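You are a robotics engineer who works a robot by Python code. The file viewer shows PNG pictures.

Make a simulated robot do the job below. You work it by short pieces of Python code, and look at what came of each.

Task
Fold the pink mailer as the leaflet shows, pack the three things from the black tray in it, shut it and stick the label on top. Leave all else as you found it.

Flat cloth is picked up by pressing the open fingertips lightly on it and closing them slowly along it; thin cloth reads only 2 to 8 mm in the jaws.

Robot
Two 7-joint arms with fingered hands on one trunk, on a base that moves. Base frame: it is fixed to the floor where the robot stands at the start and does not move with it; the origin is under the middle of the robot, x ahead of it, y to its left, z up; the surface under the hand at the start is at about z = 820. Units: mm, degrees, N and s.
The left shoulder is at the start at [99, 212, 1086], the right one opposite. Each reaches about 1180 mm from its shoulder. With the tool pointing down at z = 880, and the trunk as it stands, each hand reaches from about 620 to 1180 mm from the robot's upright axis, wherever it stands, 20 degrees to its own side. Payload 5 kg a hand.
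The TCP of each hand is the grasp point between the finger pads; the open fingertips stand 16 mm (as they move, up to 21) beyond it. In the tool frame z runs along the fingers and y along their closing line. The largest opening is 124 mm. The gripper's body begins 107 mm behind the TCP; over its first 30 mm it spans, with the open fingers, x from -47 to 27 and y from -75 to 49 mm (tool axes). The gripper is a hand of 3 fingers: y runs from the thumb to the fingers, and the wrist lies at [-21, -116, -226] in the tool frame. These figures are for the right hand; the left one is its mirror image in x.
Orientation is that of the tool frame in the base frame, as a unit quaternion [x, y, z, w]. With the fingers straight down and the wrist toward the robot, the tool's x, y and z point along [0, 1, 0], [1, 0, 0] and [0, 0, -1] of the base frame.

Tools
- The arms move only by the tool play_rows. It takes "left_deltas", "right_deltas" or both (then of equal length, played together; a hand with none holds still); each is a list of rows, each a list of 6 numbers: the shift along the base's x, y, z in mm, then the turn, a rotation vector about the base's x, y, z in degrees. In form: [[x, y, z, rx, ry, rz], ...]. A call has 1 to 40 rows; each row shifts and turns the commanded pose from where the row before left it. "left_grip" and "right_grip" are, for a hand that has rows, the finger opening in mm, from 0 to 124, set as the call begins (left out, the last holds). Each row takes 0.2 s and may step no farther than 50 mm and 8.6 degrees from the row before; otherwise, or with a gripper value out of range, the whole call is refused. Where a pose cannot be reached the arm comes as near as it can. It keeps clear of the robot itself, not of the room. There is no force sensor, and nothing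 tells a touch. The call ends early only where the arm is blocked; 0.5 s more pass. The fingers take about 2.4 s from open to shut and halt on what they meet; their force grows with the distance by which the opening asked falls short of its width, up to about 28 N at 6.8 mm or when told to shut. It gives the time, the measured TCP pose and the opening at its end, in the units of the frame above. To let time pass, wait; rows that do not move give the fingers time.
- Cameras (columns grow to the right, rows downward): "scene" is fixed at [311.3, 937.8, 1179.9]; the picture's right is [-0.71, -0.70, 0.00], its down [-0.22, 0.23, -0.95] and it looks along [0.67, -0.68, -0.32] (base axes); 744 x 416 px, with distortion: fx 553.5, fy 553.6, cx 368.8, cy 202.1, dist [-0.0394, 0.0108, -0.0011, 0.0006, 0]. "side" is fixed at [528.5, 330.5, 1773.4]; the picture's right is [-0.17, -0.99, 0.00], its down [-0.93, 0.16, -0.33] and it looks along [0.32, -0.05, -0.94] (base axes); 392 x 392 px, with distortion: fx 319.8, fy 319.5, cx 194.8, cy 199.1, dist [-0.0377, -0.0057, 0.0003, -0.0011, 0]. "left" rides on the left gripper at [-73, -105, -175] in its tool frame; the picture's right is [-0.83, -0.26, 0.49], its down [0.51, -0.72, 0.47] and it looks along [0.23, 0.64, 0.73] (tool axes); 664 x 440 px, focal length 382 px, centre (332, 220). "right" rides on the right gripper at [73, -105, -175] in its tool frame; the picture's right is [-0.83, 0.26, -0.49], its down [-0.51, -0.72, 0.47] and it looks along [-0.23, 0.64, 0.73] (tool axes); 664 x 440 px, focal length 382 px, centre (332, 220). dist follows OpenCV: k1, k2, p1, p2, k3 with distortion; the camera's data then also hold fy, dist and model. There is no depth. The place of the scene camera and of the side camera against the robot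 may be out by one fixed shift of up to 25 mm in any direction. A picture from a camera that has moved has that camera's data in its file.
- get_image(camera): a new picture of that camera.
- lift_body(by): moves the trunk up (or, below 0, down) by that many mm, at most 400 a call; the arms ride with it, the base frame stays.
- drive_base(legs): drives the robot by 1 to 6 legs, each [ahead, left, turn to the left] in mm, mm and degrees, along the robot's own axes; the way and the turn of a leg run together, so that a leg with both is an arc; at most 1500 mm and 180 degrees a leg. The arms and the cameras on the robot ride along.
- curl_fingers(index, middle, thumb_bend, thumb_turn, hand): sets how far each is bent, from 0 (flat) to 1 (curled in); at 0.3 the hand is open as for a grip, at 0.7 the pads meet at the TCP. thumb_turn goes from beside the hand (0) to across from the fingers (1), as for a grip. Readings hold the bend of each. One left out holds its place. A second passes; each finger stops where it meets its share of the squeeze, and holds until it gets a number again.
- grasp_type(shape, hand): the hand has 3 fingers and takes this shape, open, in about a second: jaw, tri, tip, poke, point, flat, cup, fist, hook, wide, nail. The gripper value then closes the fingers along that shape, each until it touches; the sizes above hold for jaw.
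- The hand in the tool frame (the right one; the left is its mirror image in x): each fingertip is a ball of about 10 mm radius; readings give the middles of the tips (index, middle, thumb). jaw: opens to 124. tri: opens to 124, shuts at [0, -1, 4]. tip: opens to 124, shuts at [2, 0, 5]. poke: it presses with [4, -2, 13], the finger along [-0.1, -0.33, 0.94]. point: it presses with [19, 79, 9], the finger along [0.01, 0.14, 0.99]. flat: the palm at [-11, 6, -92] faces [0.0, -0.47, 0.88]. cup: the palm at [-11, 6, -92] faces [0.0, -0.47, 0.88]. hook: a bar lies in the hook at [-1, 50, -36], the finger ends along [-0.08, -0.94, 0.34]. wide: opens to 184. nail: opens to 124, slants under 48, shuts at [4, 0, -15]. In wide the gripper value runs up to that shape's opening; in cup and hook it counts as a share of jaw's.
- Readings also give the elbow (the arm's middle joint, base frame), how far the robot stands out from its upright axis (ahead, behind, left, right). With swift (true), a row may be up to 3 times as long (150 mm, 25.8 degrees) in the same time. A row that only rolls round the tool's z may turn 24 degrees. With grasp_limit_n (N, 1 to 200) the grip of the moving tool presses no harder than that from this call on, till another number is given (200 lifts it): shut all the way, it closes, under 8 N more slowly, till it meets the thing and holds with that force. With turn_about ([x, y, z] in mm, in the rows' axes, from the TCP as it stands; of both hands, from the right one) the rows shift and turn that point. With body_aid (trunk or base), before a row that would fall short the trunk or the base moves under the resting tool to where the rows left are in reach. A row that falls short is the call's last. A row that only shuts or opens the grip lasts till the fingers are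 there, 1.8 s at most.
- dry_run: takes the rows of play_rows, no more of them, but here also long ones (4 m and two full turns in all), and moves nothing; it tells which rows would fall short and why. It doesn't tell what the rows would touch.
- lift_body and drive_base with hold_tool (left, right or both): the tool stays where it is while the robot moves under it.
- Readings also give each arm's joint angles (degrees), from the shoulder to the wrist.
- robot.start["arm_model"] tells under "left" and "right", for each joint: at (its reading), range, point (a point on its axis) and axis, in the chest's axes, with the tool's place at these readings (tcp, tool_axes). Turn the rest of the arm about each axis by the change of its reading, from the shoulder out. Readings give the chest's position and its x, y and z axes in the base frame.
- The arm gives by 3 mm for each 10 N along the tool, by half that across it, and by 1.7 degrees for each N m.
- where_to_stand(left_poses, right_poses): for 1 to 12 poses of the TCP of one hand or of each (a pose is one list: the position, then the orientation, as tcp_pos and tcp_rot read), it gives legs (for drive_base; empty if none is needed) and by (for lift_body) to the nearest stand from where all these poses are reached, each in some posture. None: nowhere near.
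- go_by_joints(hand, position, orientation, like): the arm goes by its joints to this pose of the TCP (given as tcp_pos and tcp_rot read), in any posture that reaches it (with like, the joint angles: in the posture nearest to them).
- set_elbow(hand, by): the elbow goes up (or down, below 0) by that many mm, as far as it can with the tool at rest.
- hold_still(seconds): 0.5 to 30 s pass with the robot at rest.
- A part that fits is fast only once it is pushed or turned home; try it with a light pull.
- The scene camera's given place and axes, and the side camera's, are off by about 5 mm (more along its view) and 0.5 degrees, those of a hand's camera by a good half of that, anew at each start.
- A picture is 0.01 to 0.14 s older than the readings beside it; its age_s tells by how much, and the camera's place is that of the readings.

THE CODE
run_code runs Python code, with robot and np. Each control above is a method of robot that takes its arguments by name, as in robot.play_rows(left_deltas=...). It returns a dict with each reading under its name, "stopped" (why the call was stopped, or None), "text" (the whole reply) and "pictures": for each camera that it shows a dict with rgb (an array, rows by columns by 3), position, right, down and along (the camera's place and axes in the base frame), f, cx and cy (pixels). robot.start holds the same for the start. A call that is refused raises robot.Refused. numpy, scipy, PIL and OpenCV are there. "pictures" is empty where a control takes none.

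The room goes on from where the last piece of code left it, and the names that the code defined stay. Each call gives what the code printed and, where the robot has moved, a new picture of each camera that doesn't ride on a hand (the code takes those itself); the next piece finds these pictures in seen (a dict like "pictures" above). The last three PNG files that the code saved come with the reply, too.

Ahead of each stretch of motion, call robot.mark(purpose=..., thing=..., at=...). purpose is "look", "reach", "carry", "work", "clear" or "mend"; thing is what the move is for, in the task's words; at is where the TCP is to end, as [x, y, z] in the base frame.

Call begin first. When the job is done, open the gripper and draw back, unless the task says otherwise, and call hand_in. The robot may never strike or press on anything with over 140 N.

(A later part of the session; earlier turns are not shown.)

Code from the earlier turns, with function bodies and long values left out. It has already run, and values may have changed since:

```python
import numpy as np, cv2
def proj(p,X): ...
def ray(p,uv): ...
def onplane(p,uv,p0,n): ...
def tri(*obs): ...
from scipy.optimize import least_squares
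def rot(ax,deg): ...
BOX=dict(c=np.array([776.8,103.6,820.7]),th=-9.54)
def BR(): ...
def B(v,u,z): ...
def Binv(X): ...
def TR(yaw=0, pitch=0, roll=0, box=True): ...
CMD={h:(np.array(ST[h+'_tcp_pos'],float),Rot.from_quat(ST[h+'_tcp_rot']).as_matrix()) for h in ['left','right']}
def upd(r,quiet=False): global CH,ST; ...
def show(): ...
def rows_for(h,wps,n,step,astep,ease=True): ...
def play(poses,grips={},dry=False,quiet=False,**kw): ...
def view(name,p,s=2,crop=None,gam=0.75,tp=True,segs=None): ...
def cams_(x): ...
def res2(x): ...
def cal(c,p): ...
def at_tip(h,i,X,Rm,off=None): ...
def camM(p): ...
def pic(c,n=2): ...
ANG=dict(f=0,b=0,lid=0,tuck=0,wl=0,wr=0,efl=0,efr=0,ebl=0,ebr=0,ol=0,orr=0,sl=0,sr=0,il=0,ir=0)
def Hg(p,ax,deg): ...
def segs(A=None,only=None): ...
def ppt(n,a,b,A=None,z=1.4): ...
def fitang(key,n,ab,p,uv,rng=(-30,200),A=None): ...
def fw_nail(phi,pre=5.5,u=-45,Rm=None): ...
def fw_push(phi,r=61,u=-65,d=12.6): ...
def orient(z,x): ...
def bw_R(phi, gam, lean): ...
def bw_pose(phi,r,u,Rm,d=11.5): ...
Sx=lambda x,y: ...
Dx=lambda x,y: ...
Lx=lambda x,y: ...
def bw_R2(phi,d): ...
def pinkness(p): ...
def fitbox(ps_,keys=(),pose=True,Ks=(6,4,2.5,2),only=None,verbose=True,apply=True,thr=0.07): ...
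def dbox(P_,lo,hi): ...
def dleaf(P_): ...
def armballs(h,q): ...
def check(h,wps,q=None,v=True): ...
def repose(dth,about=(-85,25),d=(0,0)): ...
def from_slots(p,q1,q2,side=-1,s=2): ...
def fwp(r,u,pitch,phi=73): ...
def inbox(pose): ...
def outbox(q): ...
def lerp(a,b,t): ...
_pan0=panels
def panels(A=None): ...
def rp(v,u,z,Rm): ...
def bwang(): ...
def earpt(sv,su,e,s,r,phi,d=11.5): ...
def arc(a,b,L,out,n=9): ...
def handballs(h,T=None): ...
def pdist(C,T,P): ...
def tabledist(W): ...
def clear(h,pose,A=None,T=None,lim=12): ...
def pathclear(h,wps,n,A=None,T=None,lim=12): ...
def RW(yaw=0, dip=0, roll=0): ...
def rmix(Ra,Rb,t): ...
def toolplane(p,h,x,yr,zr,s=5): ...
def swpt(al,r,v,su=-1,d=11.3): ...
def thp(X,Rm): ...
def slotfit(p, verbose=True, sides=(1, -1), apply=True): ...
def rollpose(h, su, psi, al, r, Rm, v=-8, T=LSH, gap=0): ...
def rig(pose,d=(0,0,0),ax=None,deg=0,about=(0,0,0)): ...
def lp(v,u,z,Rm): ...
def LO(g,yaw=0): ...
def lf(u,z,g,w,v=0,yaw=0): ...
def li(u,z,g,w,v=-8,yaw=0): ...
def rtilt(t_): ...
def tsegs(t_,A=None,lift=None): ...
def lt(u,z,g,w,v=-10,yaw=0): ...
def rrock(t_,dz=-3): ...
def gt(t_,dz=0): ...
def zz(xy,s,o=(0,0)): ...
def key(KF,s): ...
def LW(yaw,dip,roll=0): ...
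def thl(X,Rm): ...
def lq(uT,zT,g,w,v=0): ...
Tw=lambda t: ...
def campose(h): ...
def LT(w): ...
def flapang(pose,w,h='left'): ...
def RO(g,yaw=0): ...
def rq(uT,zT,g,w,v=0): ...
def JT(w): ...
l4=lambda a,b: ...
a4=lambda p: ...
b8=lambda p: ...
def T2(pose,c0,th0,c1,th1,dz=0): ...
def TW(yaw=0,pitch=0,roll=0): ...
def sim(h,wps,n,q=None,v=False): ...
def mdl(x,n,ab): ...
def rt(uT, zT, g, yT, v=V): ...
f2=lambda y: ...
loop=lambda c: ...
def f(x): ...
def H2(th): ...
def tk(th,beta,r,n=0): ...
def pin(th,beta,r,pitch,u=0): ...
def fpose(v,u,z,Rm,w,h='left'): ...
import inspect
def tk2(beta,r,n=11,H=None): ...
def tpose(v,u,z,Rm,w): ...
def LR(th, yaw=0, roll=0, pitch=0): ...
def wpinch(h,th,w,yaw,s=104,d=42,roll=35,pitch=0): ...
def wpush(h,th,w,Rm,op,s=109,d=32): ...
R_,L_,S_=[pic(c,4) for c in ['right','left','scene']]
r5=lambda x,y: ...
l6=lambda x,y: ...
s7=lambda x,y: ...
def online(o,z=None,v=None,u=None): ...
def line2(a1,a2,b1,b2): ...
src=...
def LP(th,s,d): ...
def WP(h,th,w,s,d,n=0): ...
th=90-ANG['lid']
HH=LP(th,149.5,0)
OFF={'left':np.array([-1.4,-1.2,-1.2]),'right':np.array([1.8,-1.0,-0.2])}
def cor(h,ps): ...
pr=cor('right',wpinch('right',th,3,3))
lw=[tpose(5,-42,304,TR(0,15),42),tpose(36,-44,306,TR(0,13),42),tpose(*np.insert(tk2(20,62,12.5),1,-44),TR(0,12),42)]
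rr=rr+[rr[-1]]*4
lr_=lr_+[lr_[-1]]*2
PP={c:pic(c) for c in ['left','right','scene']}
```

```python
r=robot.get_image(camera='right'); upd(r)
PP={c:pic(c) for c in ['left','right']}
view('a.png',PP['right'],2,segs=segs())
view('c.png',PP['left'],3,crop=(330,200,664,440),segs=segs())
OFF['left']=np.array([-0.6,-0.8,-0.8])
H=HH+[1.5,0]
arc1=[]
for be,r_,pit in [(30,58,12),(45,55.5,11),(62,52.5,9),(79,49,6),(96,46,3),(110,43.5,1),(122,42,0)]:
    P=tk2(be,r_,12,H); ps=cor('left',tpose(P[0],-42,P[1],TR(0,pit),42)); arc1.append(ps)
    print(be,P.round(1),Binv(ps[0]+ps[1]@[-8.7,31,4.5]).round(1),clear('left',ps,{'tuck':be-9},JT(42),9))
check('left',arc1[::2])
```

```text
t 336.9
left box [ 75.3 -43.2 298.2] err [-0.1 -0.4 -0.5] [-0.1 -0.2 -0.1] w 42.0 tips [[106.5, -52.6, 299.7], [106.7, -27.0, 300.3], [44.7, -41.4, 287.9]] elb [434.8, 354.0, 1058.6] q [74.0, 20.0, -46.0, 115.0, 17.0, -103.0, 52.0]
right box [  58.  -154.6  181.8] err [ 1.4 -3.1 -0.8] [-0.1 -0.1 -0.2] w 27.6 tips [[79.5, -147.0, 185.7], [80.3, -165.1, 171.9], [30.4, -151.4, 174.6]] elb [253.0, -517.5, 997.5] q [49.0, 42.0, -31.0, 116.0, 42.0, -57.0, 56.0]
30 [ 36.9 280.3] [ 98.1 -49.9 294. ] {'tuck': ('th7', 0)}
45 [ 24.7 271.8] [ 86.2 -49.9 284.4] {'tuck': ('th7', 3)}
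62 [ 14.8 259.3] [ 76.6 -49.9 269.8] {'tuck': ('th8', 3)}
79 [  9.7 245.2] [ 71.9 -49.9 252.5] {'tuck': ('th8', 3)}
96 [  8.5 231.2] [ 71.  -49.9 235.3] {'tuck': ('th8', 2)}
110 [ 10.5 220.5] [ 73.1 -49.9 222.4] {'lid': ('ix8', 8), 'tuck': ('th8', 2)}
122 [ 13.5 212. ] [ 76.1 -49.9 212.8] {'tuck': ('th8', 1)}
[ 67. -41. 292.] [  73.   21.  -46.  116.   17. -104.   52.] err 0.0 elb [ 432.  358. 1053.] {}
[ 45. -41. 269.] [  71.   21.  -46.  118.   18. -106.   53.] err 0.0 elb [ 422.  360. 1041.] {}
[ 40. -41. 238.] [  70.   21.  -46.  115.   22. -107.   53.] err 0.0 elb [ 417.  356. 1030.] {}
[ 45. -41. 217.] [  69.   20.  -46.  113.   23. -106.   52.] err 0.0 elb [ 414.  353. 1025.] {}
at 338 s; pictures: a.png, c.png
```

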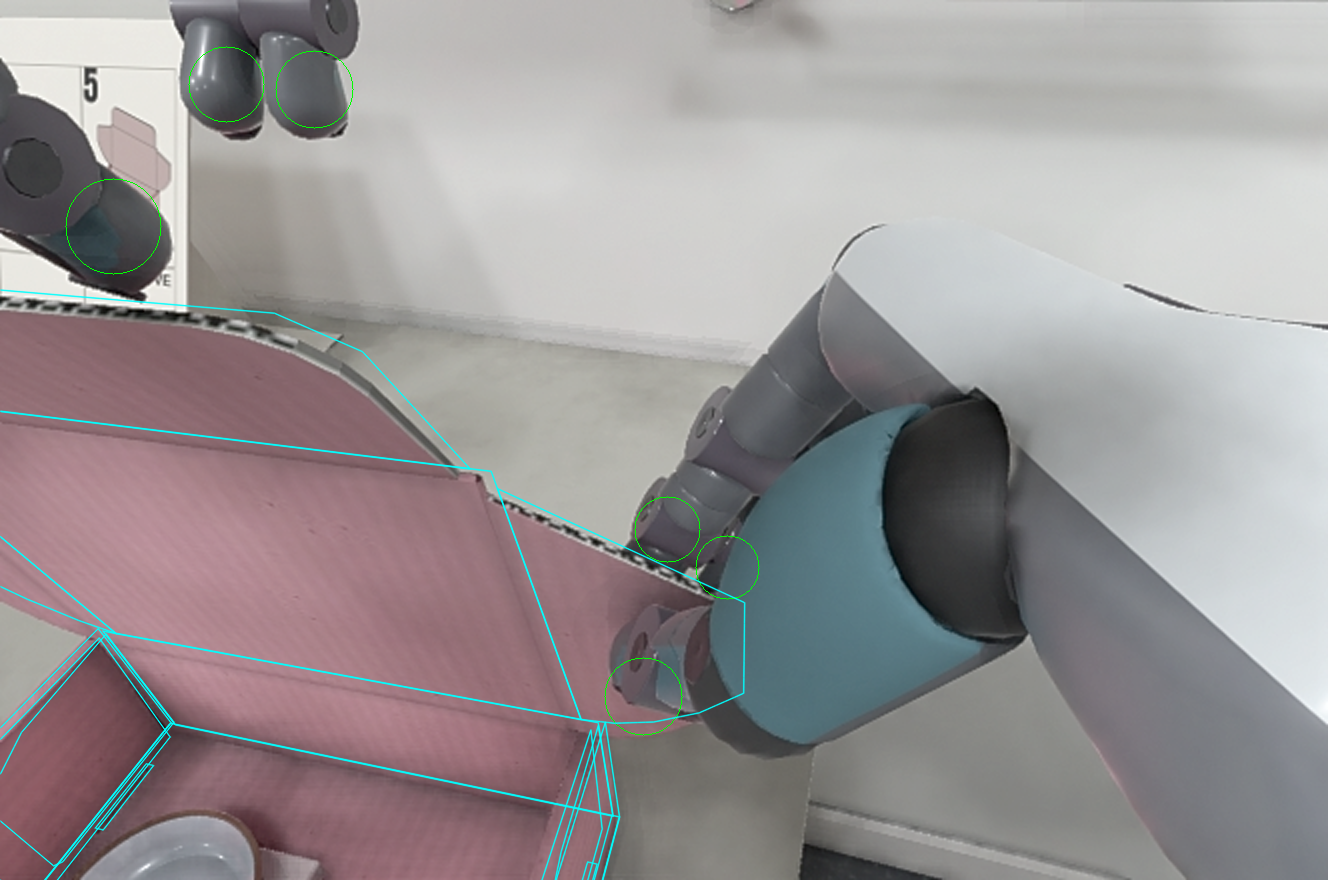

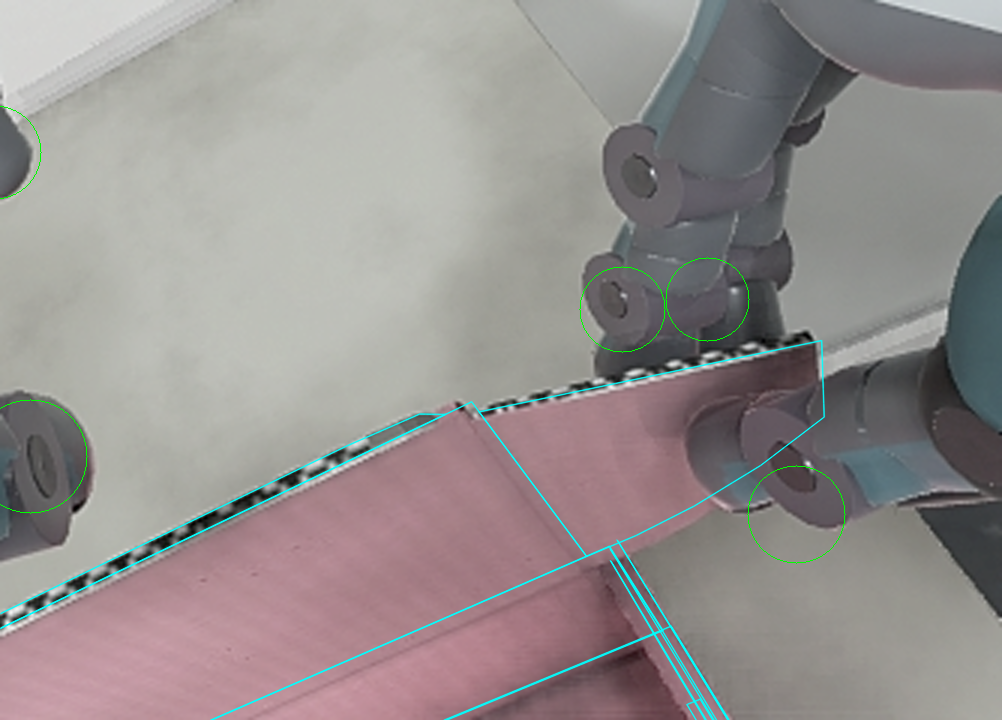

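```python
H=HH+[-0.5,0]
arc1=[]
for be,r_,pit in [(30,58,12),(44,55.5,11),(60,52.5,9),(77,49,6),(94,46,3),(109,43.5,1),(121,42,0)]:
    P=tk2(be,r_,12,H); arc1.append(cor('left',tpose(P[0],-42,P[1],TR(0,pit),42)))
robot.mark(purpose='work',thing='tuck flap of the pink mailer',at=arc1[-1][0].tolist())
play({'left':arc1})
PP={c:pic(c) for c in ['left','right','scene']}
A={'tuck':112}
view('a.png',PP['right'],2,segs=segs(A))
view('b.png',PP['scene'],4,crop=(470,40,744,320),segs=segs(A))
view('c.png',PP['left'],2,segs=segs(A))
```

```text
t 339.6
left box [ 42.7 -42.6 221.8] err [-0.2 -1.3  3.8] [-0.2  0.6  0.1] w 44.4 tips [[73.5, -51.8, 216.3], [73.8, -26.2, 216.9], [7.2, -43.0, 217.6]] elb [412.1, 353.4, 1023.9] q [69.0, 20.0, -45.0, 113.0, 23.0, -107.0, 52.0]
right box [  58.1 -152.5  179.8] err [ 1.6 -1.  -2.8] [-0.2 -0.5 -0.1] w 0.2 tips [[57.1, -141.2, 184.2], [68.5, -163.3, 168.2], [46.0, -152.3, 172.3]] elb [255.2, -518.1, 997.8] q [49.0, 42.0, -31.0, 116.0, 42.0, -57.0, 56.0]
at 340 s; pictures: scene, side, a.png, b.png, c.png
```

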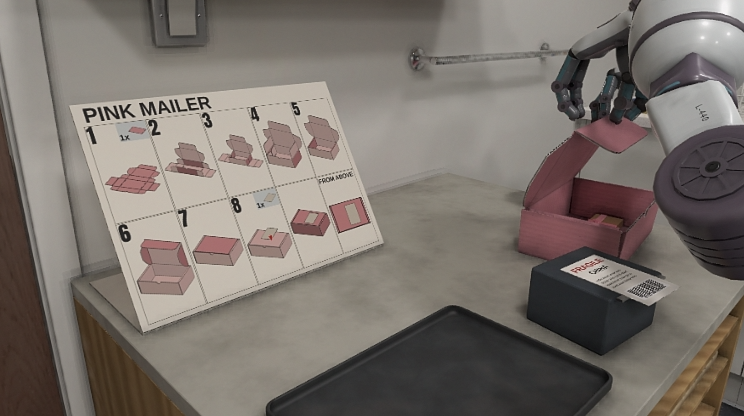

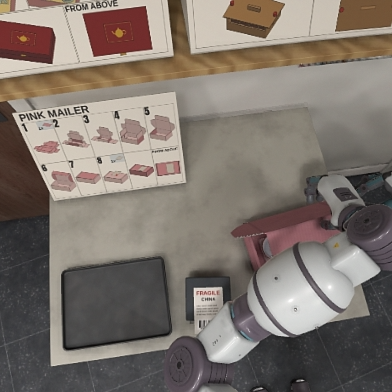

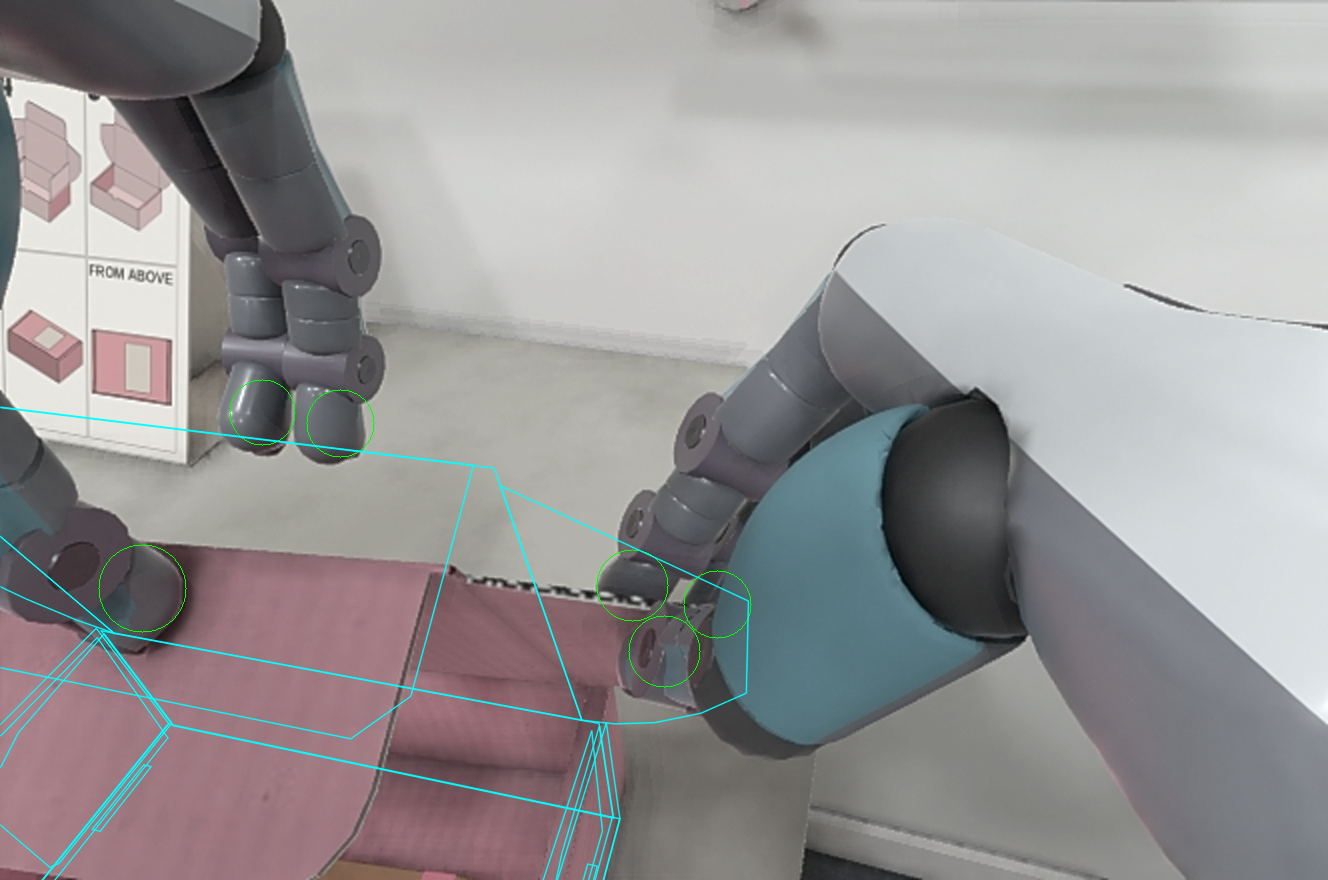

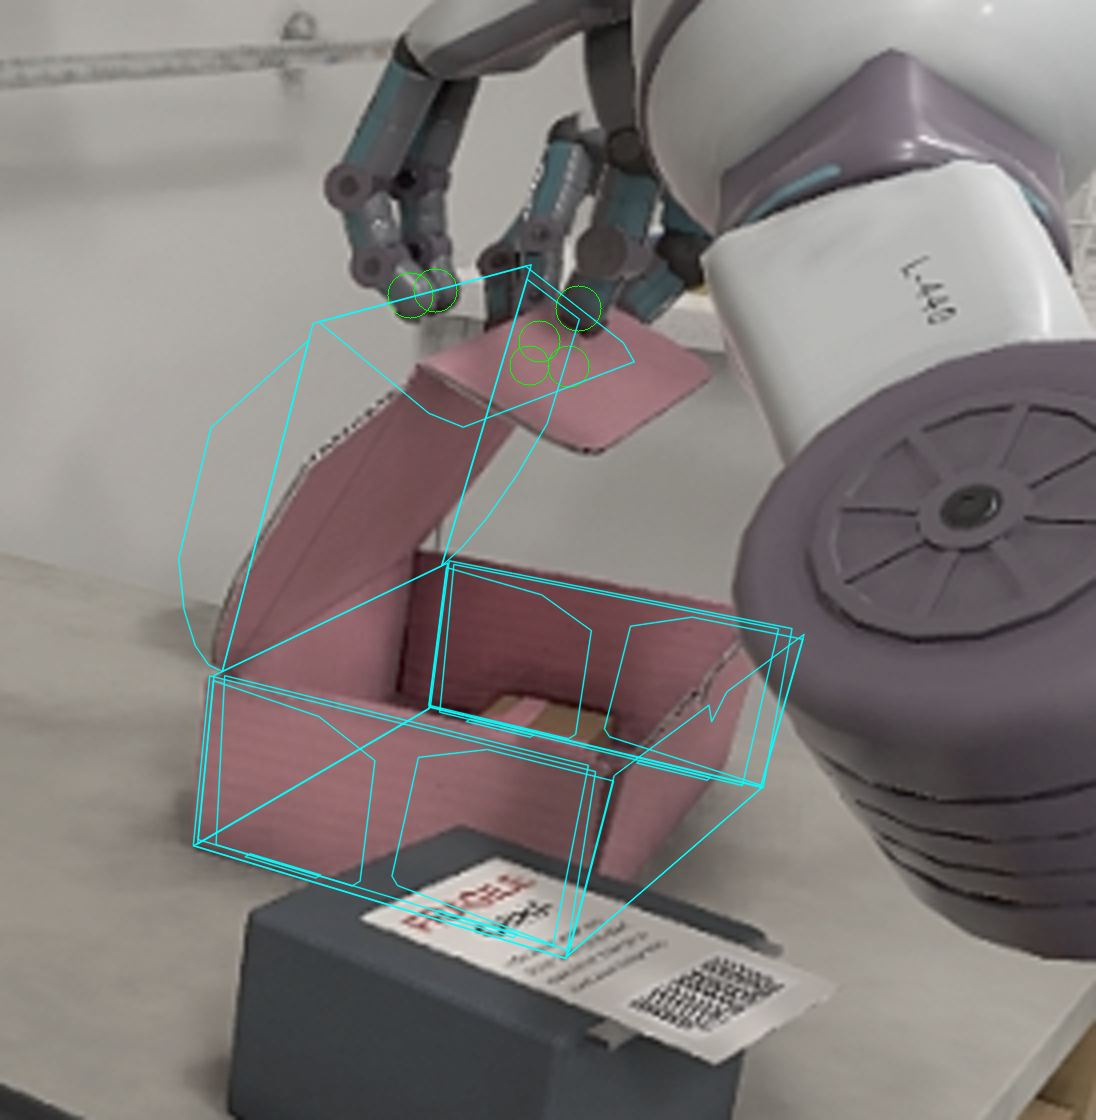

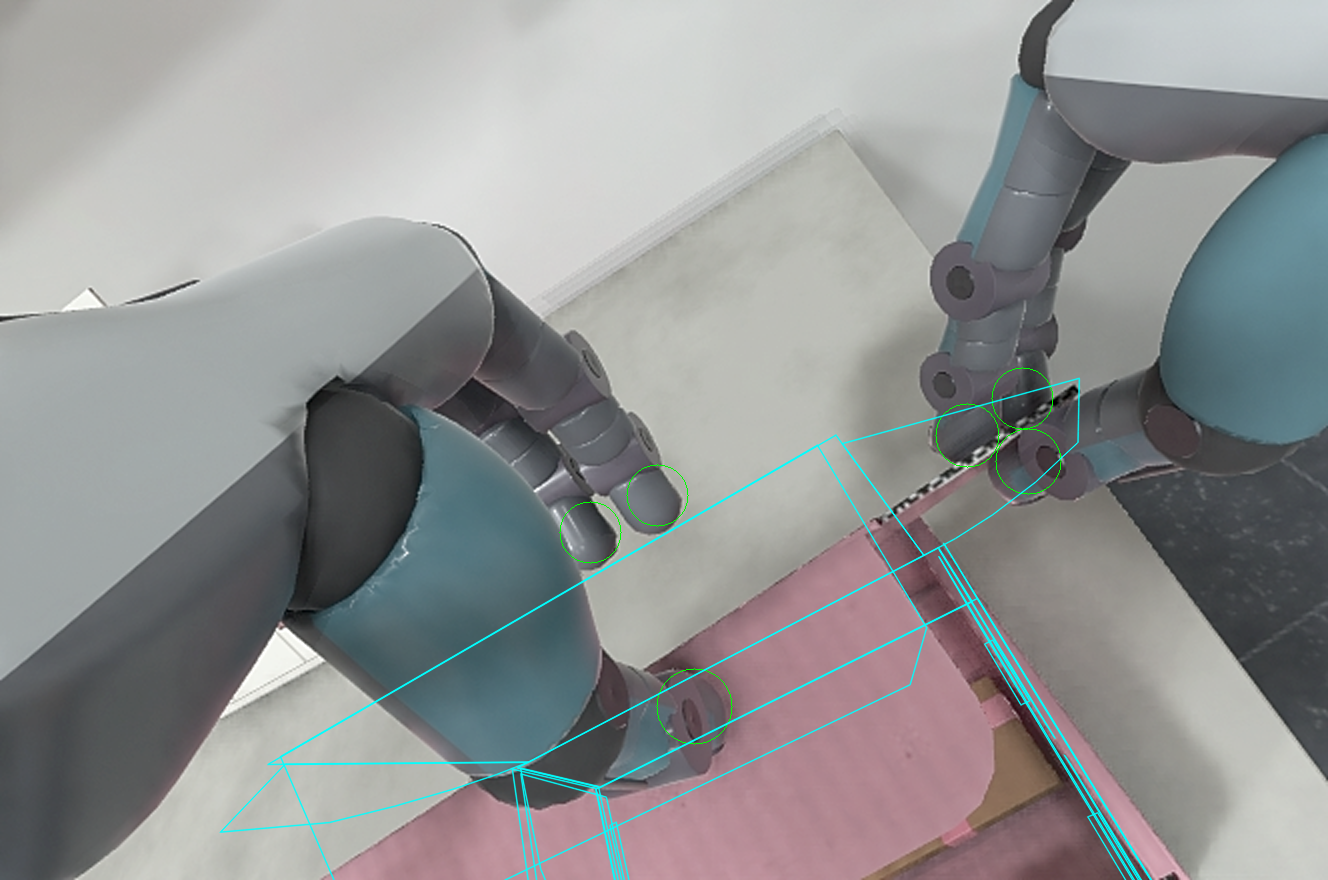

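```python
R_,L_,S_=[pic(c,4) for c in ['right','left','scene']]
view('a.png',R_,4,crop=(60,250,380,440),tp=False,gam=0.8)
view('b.png',L_,4,crop=(380,170,664,440),tp=False,gam=0.8)
view('c.png',S_,7,crop=(505,110,680,275),tp=False,gam=0.7)
```

```text
at 340 s; pictures: a.png, b.png, c.png
```

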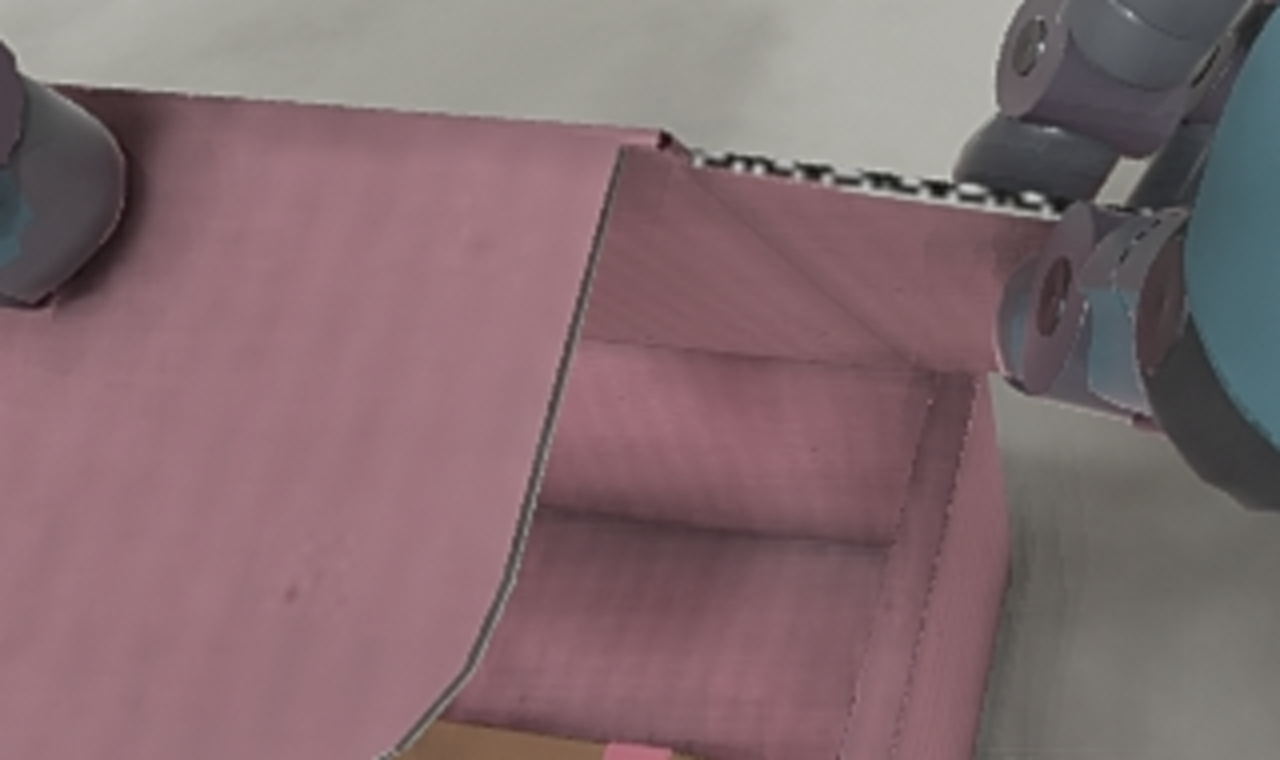

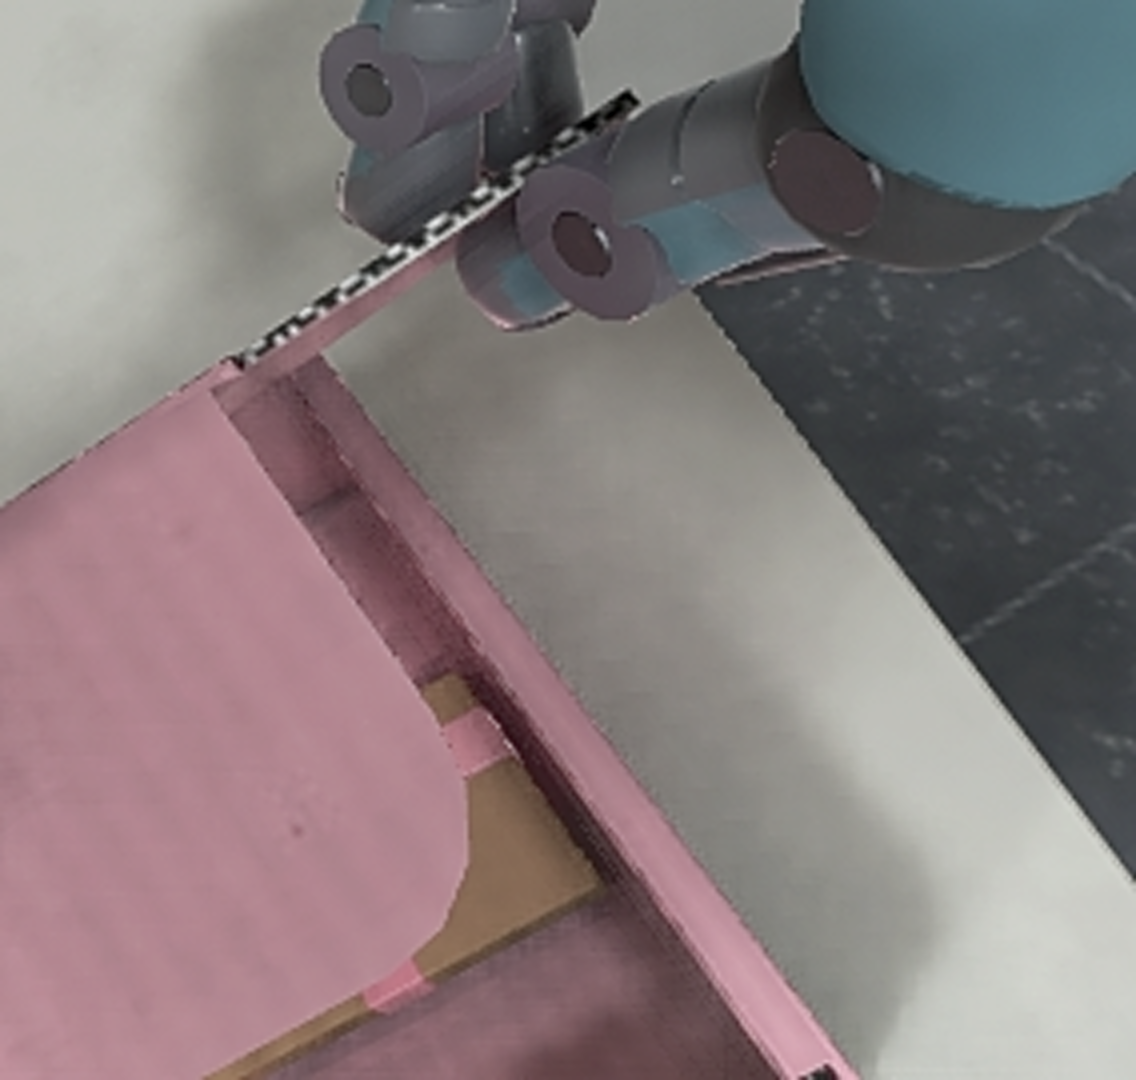

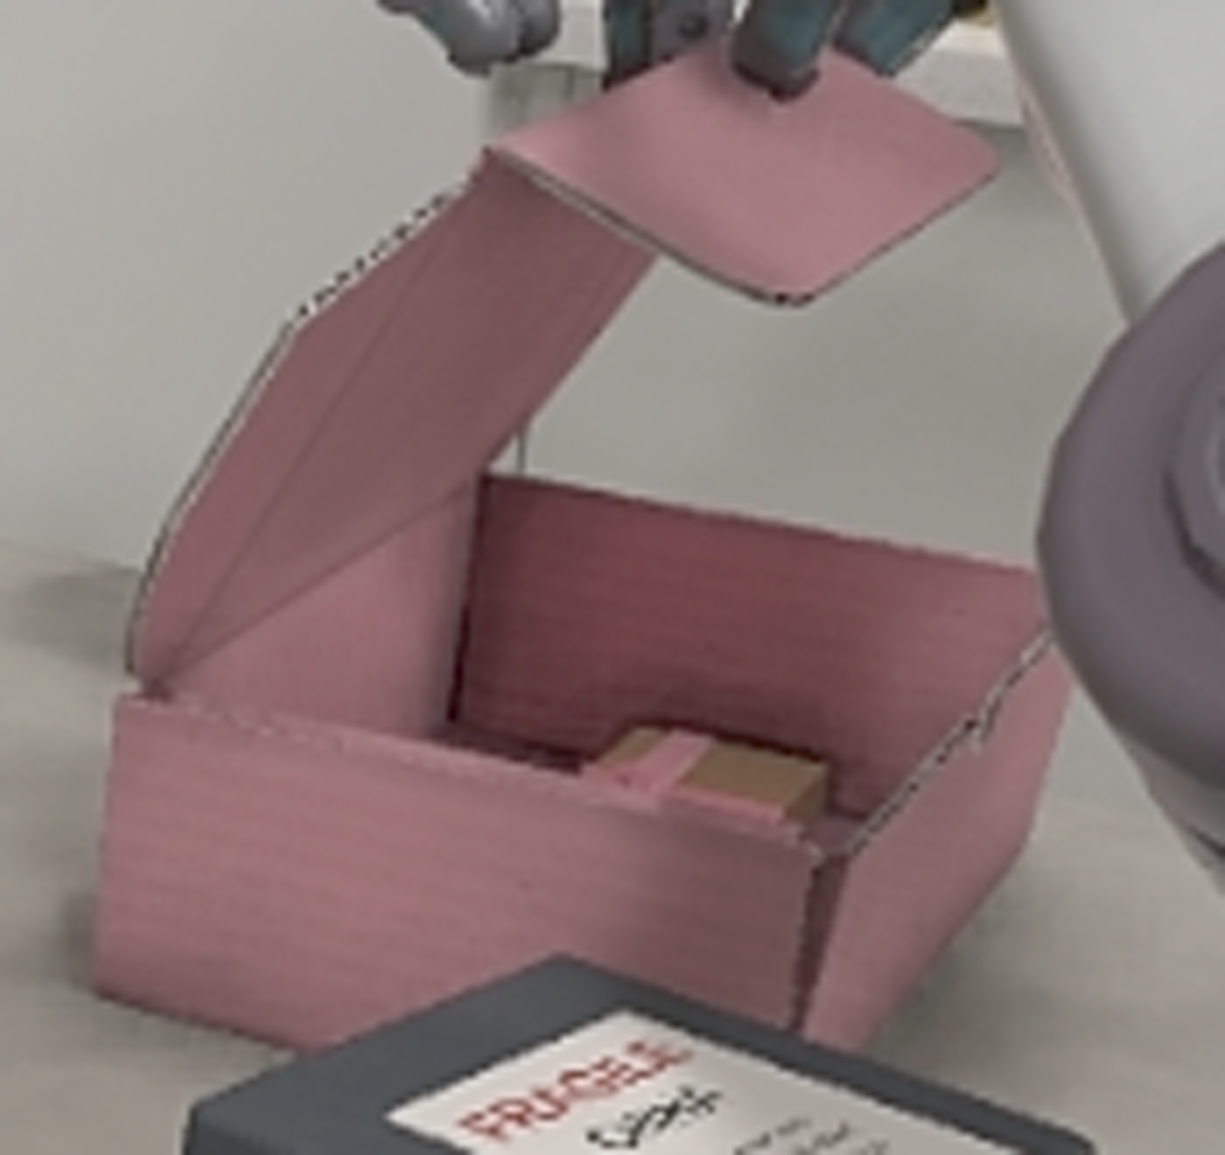

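```python
MP={'hR':lambda A:np.array([75.3,-106.5,76.5]),'hL':lambda A:np.array([75.3,107.5,76.5]),
 'LBb':lambda A:np.array([77.5,119.5,0]),'LBt':lambda A:np.array([77.5,119.5,76.]),'LFt':lambda A:np.array([-77.8,119.5,76.]),
 'RBt':lambda A:np.array([75.5,-119.5,77.]),'RBb':lambda A:np.array([77.5,-119.5,1.]),'RFt':lambda A:np.array([-77.8,-119.5,77.]),'RFb':lambda A:np.array([-77.8,-119.5,1.]),'LFb':lambda A:np.array([-77.8,119.5,1.]),
 'lR':lambda A:ppt('lid',302.8,-109,A),'lL':lambda A:ppt('lid',302.8,109,A),
 'wR':lambda A:ppt('wr',271,-174.3,A),'wL':lambda A:ppt('wl',271,174.3,A),
 'tL':lambda A:ppt('tuck',369.5,85,A),'tR':lambda A:ppt('tuck',369.5,-85,A),'tRs':lambda A:ppt('tuck',350,-103.3,A),
 'fL':lambda A:ppt('f',-153.2,116,A),'fR':lambda A:ppt('f',-153.2,-116,A)}
def pfit(obs,keys,pose=True,apply=True):
    c0=BOX['c'].copy(); th0=BOX['th']; A0=dict(ANG)
    def f(x,full=False):
        A={k:A0[k]+v for k,v in zip(keys,x[3:])}; Rm=rot([0,0,1],th0+x[2]); c=c0+[x[0],x[1],0]; r=[]
        for n,(p,uv) in obs:
            X=c+Rm@MP[n](A); r.append((proj(p,X)-uv).ravel()*((X-p['position'])@p['along'])/p['f'])
        return r if full else np.r_[np.concatenate(r),x[:3]*(0.01 if pose else 100),x[3:]*0.005]
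    s=least_squares(f,np.zeros(3+len(keys)),loss='soft_l1',f_scale=2); x=s.x
    print('d',x[:3].round(1),{k:round(float(A0[k]+v),1) for k,v in zip(keys,x[3:])},[(n,r.round(1).tolist()) for (n,_),r in zip(obs,f(x,True))])
    if apply:
        BOX['c']=c0+[x[0],x[1],0]; BOX['th']=th0+x[2]
        for k,v in zip(keys,x[3:]): ANG[k]=A0[k]+v
r4=lambda x,y:(R_,zz((x,y),4,(60,250))); l4=lambda x,y:(L_,zz((x,y),4,(380,170))); s7=lambda x,y:(S_,zz((x,y),7,(505,110)))
ANG.update(lid=27,tuck=78,wr=-20)
pfit([('lR',r4(664,139)),('lR',l4(234,364)),('lL',s7(486,152)),('hR',r4(928,370)),('hR',s7(480,478)),('hL',s7(160,682)),('LBb',s7(92,988)),('LBt',s7(118,700)),('LFt',s7(810,852)),
 ('RBb',r4(1010,560)),('wR',l4(632,97)),('wL',s7(303,318)),('tL',s7(808,300)),('tR',s7(996,166)),('tR',l4(420,950)),('tRs',r4(512,580)),('fL',s7(848,850))],['lid','tuck','wr','wl','f'])
print(BOX); show()
view('a.png',R_,2,segs=segs())
view('b.png',S_,4,crop=(470,40,744,320),segs=segs())
view('c.png',L_,2,segs=segs())
```

```text
d [ 8.2 -2.5  4.6] {'lid': 25.9, 'tuck': 84.2, 'wr': -4.6, 'wl': 1.2, 'f': 85.6} [('lR', [3.7, 2.0]), ('lR', [4.6, 0.2]), ('lL', [-0.8, 1.6]), ('hR', [-2.6, 0.8]), ('hR', [-2.9, 4.6]), ('hL', [-1.7, 1.7]), ('LBb', [0.4, 3.2]), ('LBt', [1.0, 0.5]), ('LFt', [0.8, 0.4]), ('RBb', [-1.2, 0.8]), ('wR', [0.4, -0.4]), ('wL', [-1.5, 4.2]), ('tL', [-1.7, -2.9]), ('tR', [-0.2, 0.1]), ('tR', [0.5, -1.0]), ('tRs', [1.3, 0.7]), ('fL', [-0.2, 0.9])]
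{'c': array([667.36,  41.75, 820.  ]), 'th': np.float64(5.95612428545084)}
t 339.6
left box [ 31.2 -42.5 221.8] err [-0.3 -1.3  3.8] [-0.2  0.6  0.1] w 44.4 tips [[61.2, -54.2, 216.3], [63.5, -28.7, 216.9], [-4.2, -40.2, 217.6]] elb [412.1, 353.4, 1023.9] q [69.0, 20.0, -45.0, 113.0, 23.0, -107.0, 52.0]
right box [  37.8 -153.3  179.8] err [ 1.5 -1.1 -2.8] [-0.2 -0.5 -0.1] w 0.2 tips [[37.7, -142.0, 184.2], [47.3, -165.0, 168.2], [25.8, -152.2, 172.3]] elb [255.2, -518.1, 997.8] q [49.0, 42.0, -31.0, 116.0, 42.0, -57.0, 56.0]
at 340 s; pictures: a.png, b.png, c.png
```

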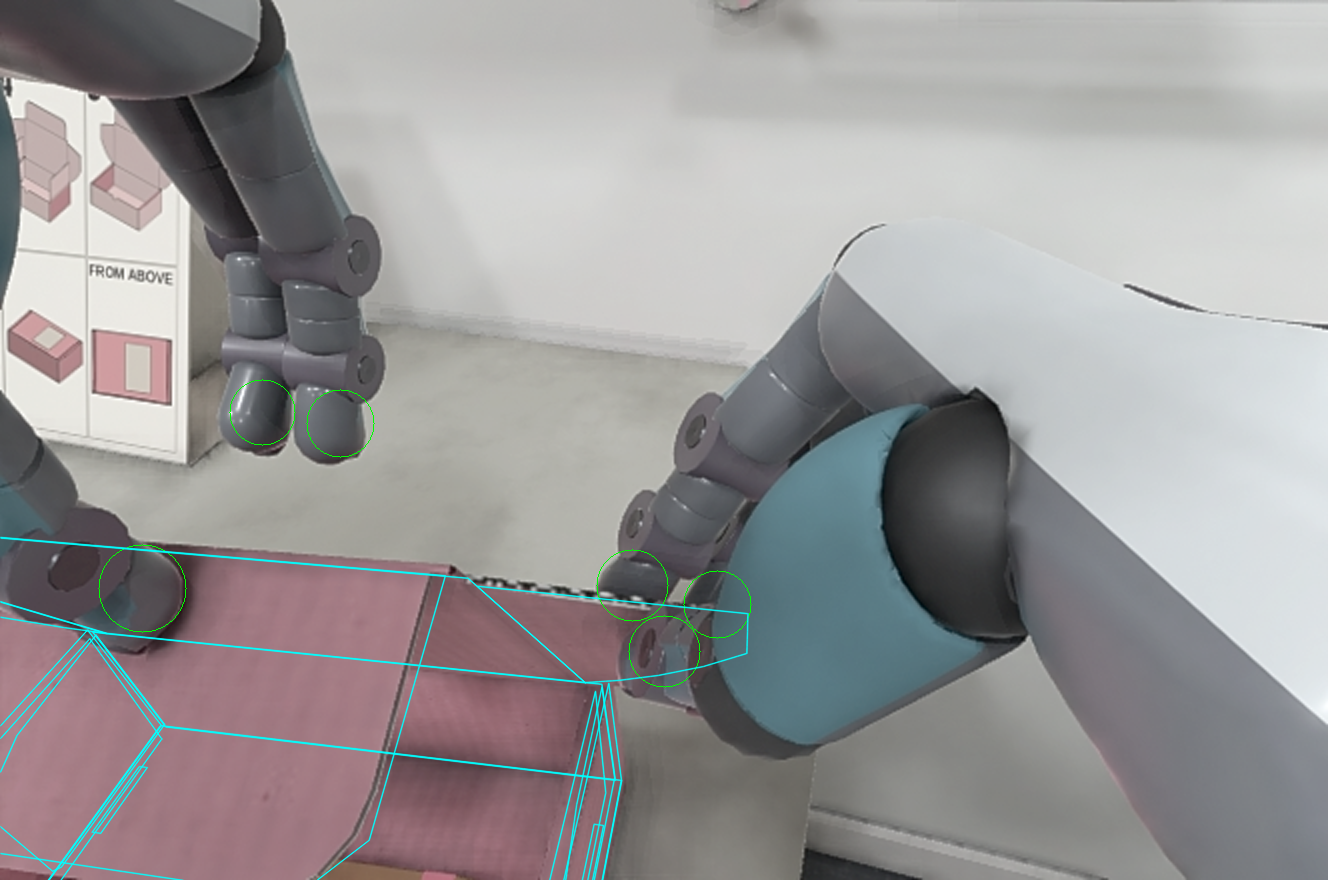

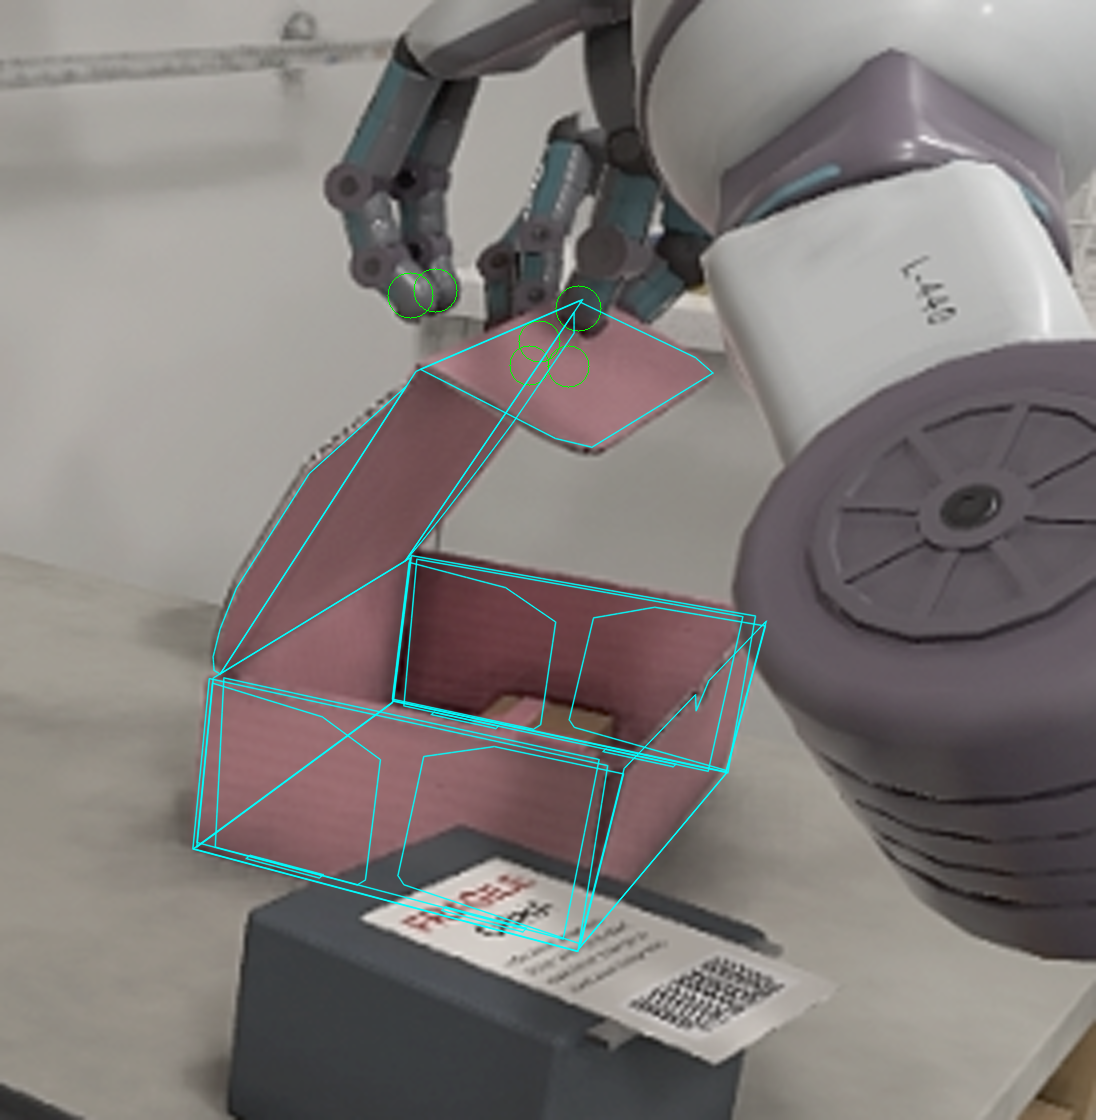

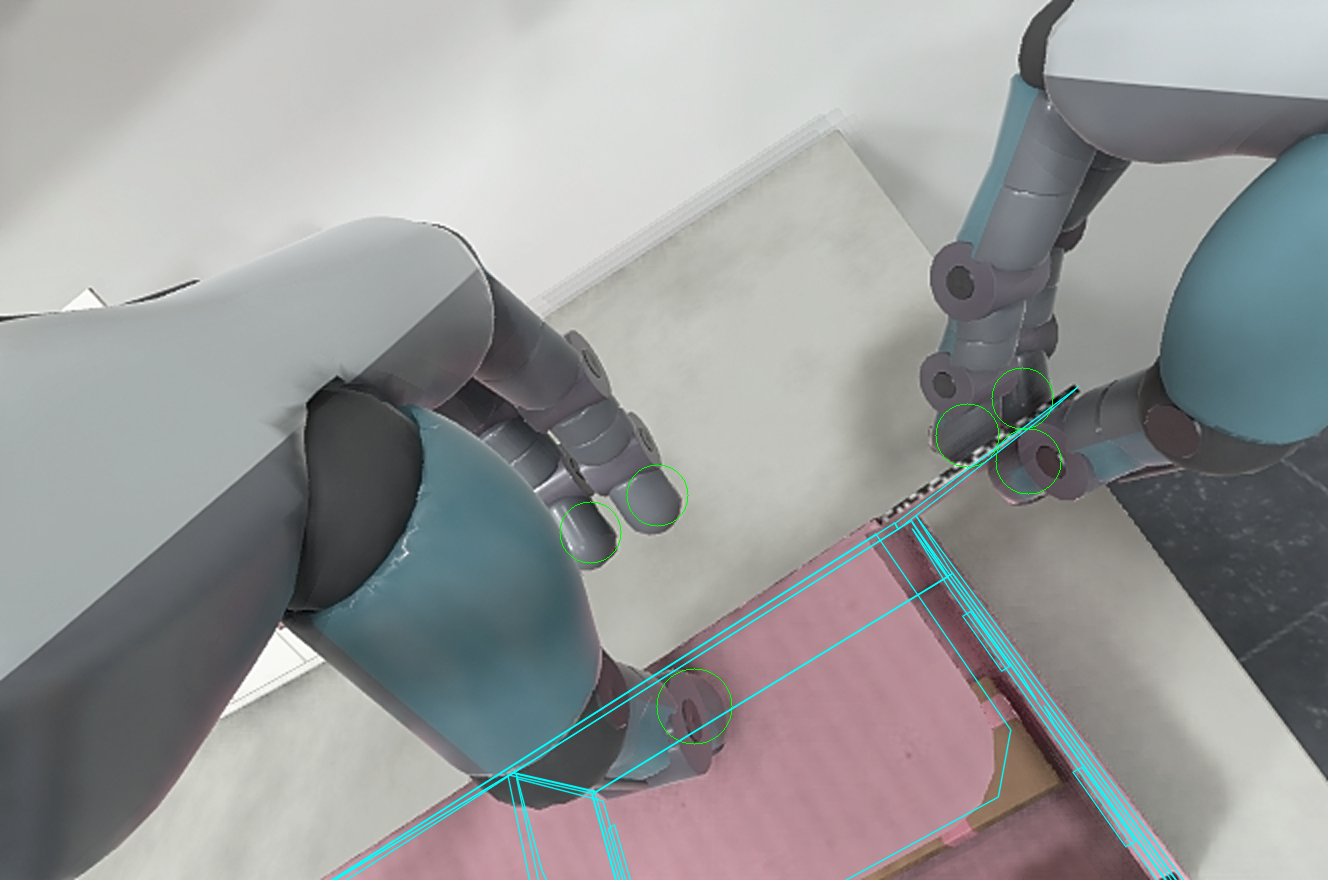

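```python
print(LP(64,149.5,0), Binv(CMD['left'][0]+CMD['left'][1]@[0,-31,4.5]))
st=[(-9,215.5,-3.5,0),(-21,211.5,-2,1),(-30,203,-1,2),(-31,193,0,4)]
arc2=[cor('left',tpose(v,-41,z,TR(yw,p),42)) for v,z,yw,p in st]
for ps,ph in zip(arc2,[84,84,90,102]): print(Binv(ps[0]+ps[1]@[-8.7,31,4.5]).round(1),clear('left',ps,{'tuck':ph},JT(42),9))
check('left',arc2)
robot.mark(purpose='work',thing='tuck flap of the pink mailer',at=arc2[-1][0].tolist())
play({'left':arc2})
R_,L_,S_=[pic(c,2) for c in ['right','left','scene']]
A={'tuck':102}
view('a.png',R_,2,segs=segs(A))
view('b.png',S_,4,crop=(470,40,744,320),segs=segs(A))
view('c.png',L_,2,segs=segs(A))
```

```text
[ 12.26 210.87] [  0.64 -38.72 213.54]
[ 53.  -52.7 216.3] {'tuck': ('th8', 2)}
[ 41.3 -51.1 213.4] {'tuck': ('th8', 2)}
[ 32.5 -50.  206. ] {'lid': ('ix8', 5), 'tuck': ('th8', 1)}
[ 31.5 -49.  198.1] {'lid': ('ix8', 1), 'tuck': ('th8', 2)}
[ 23. -42. 221.] [  69.   20.  -46.  114.   22. -108.   54.] err 0.0 elb [ 413.  350. 1023.] {}
[ 11. -41. 217.] [  68.   20.  -47.  116.   20. -109.   56.] err 0.0 elb [ 408.  352. 1017.] {}
[  1. -41. 209.] [  67.   21.  -47.  118.   19. -109.   57.] err 0.0 elb [ 401.  354. 1011.] {}
[  0. -40. 200.] [  66.   21.  -49.  119.   16. -108.   58.] err 0.0 elb [ 395.  358. 1005.] {}
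t 341.0
left box [ -0.8 -40.6 203.6] err [-1.1 -0.3  3.1] [-0.1  0.   0. ] w 42.4 tips [[30.9, -49.9, 200.5], [31.2, -25.2, 201.1], [-31.7, -40.2, 197.6]] elb [395.2, 359.1, 1007.4] q [66.0, 21.0, -49.0, 119.0, 16.0, -108.0, 59.0]
right box [  37.2 -155.3  179.8] err [ 0.9 -3.2 -2.8] [-0.2 -0.4  0. ] w 0.2 tips [[38.8, -148.2, 181.3], [46.7, -167.0, 168.1], [25.6, -155.2, 172.1]] elb [254.4, -518.0, 997.8] q [49.0, 42.0, -31.0, 116.0, 42.0, -57.0, 56.0]
at 341 s; pictures: scene, side, a.png, b.png, c.png
```

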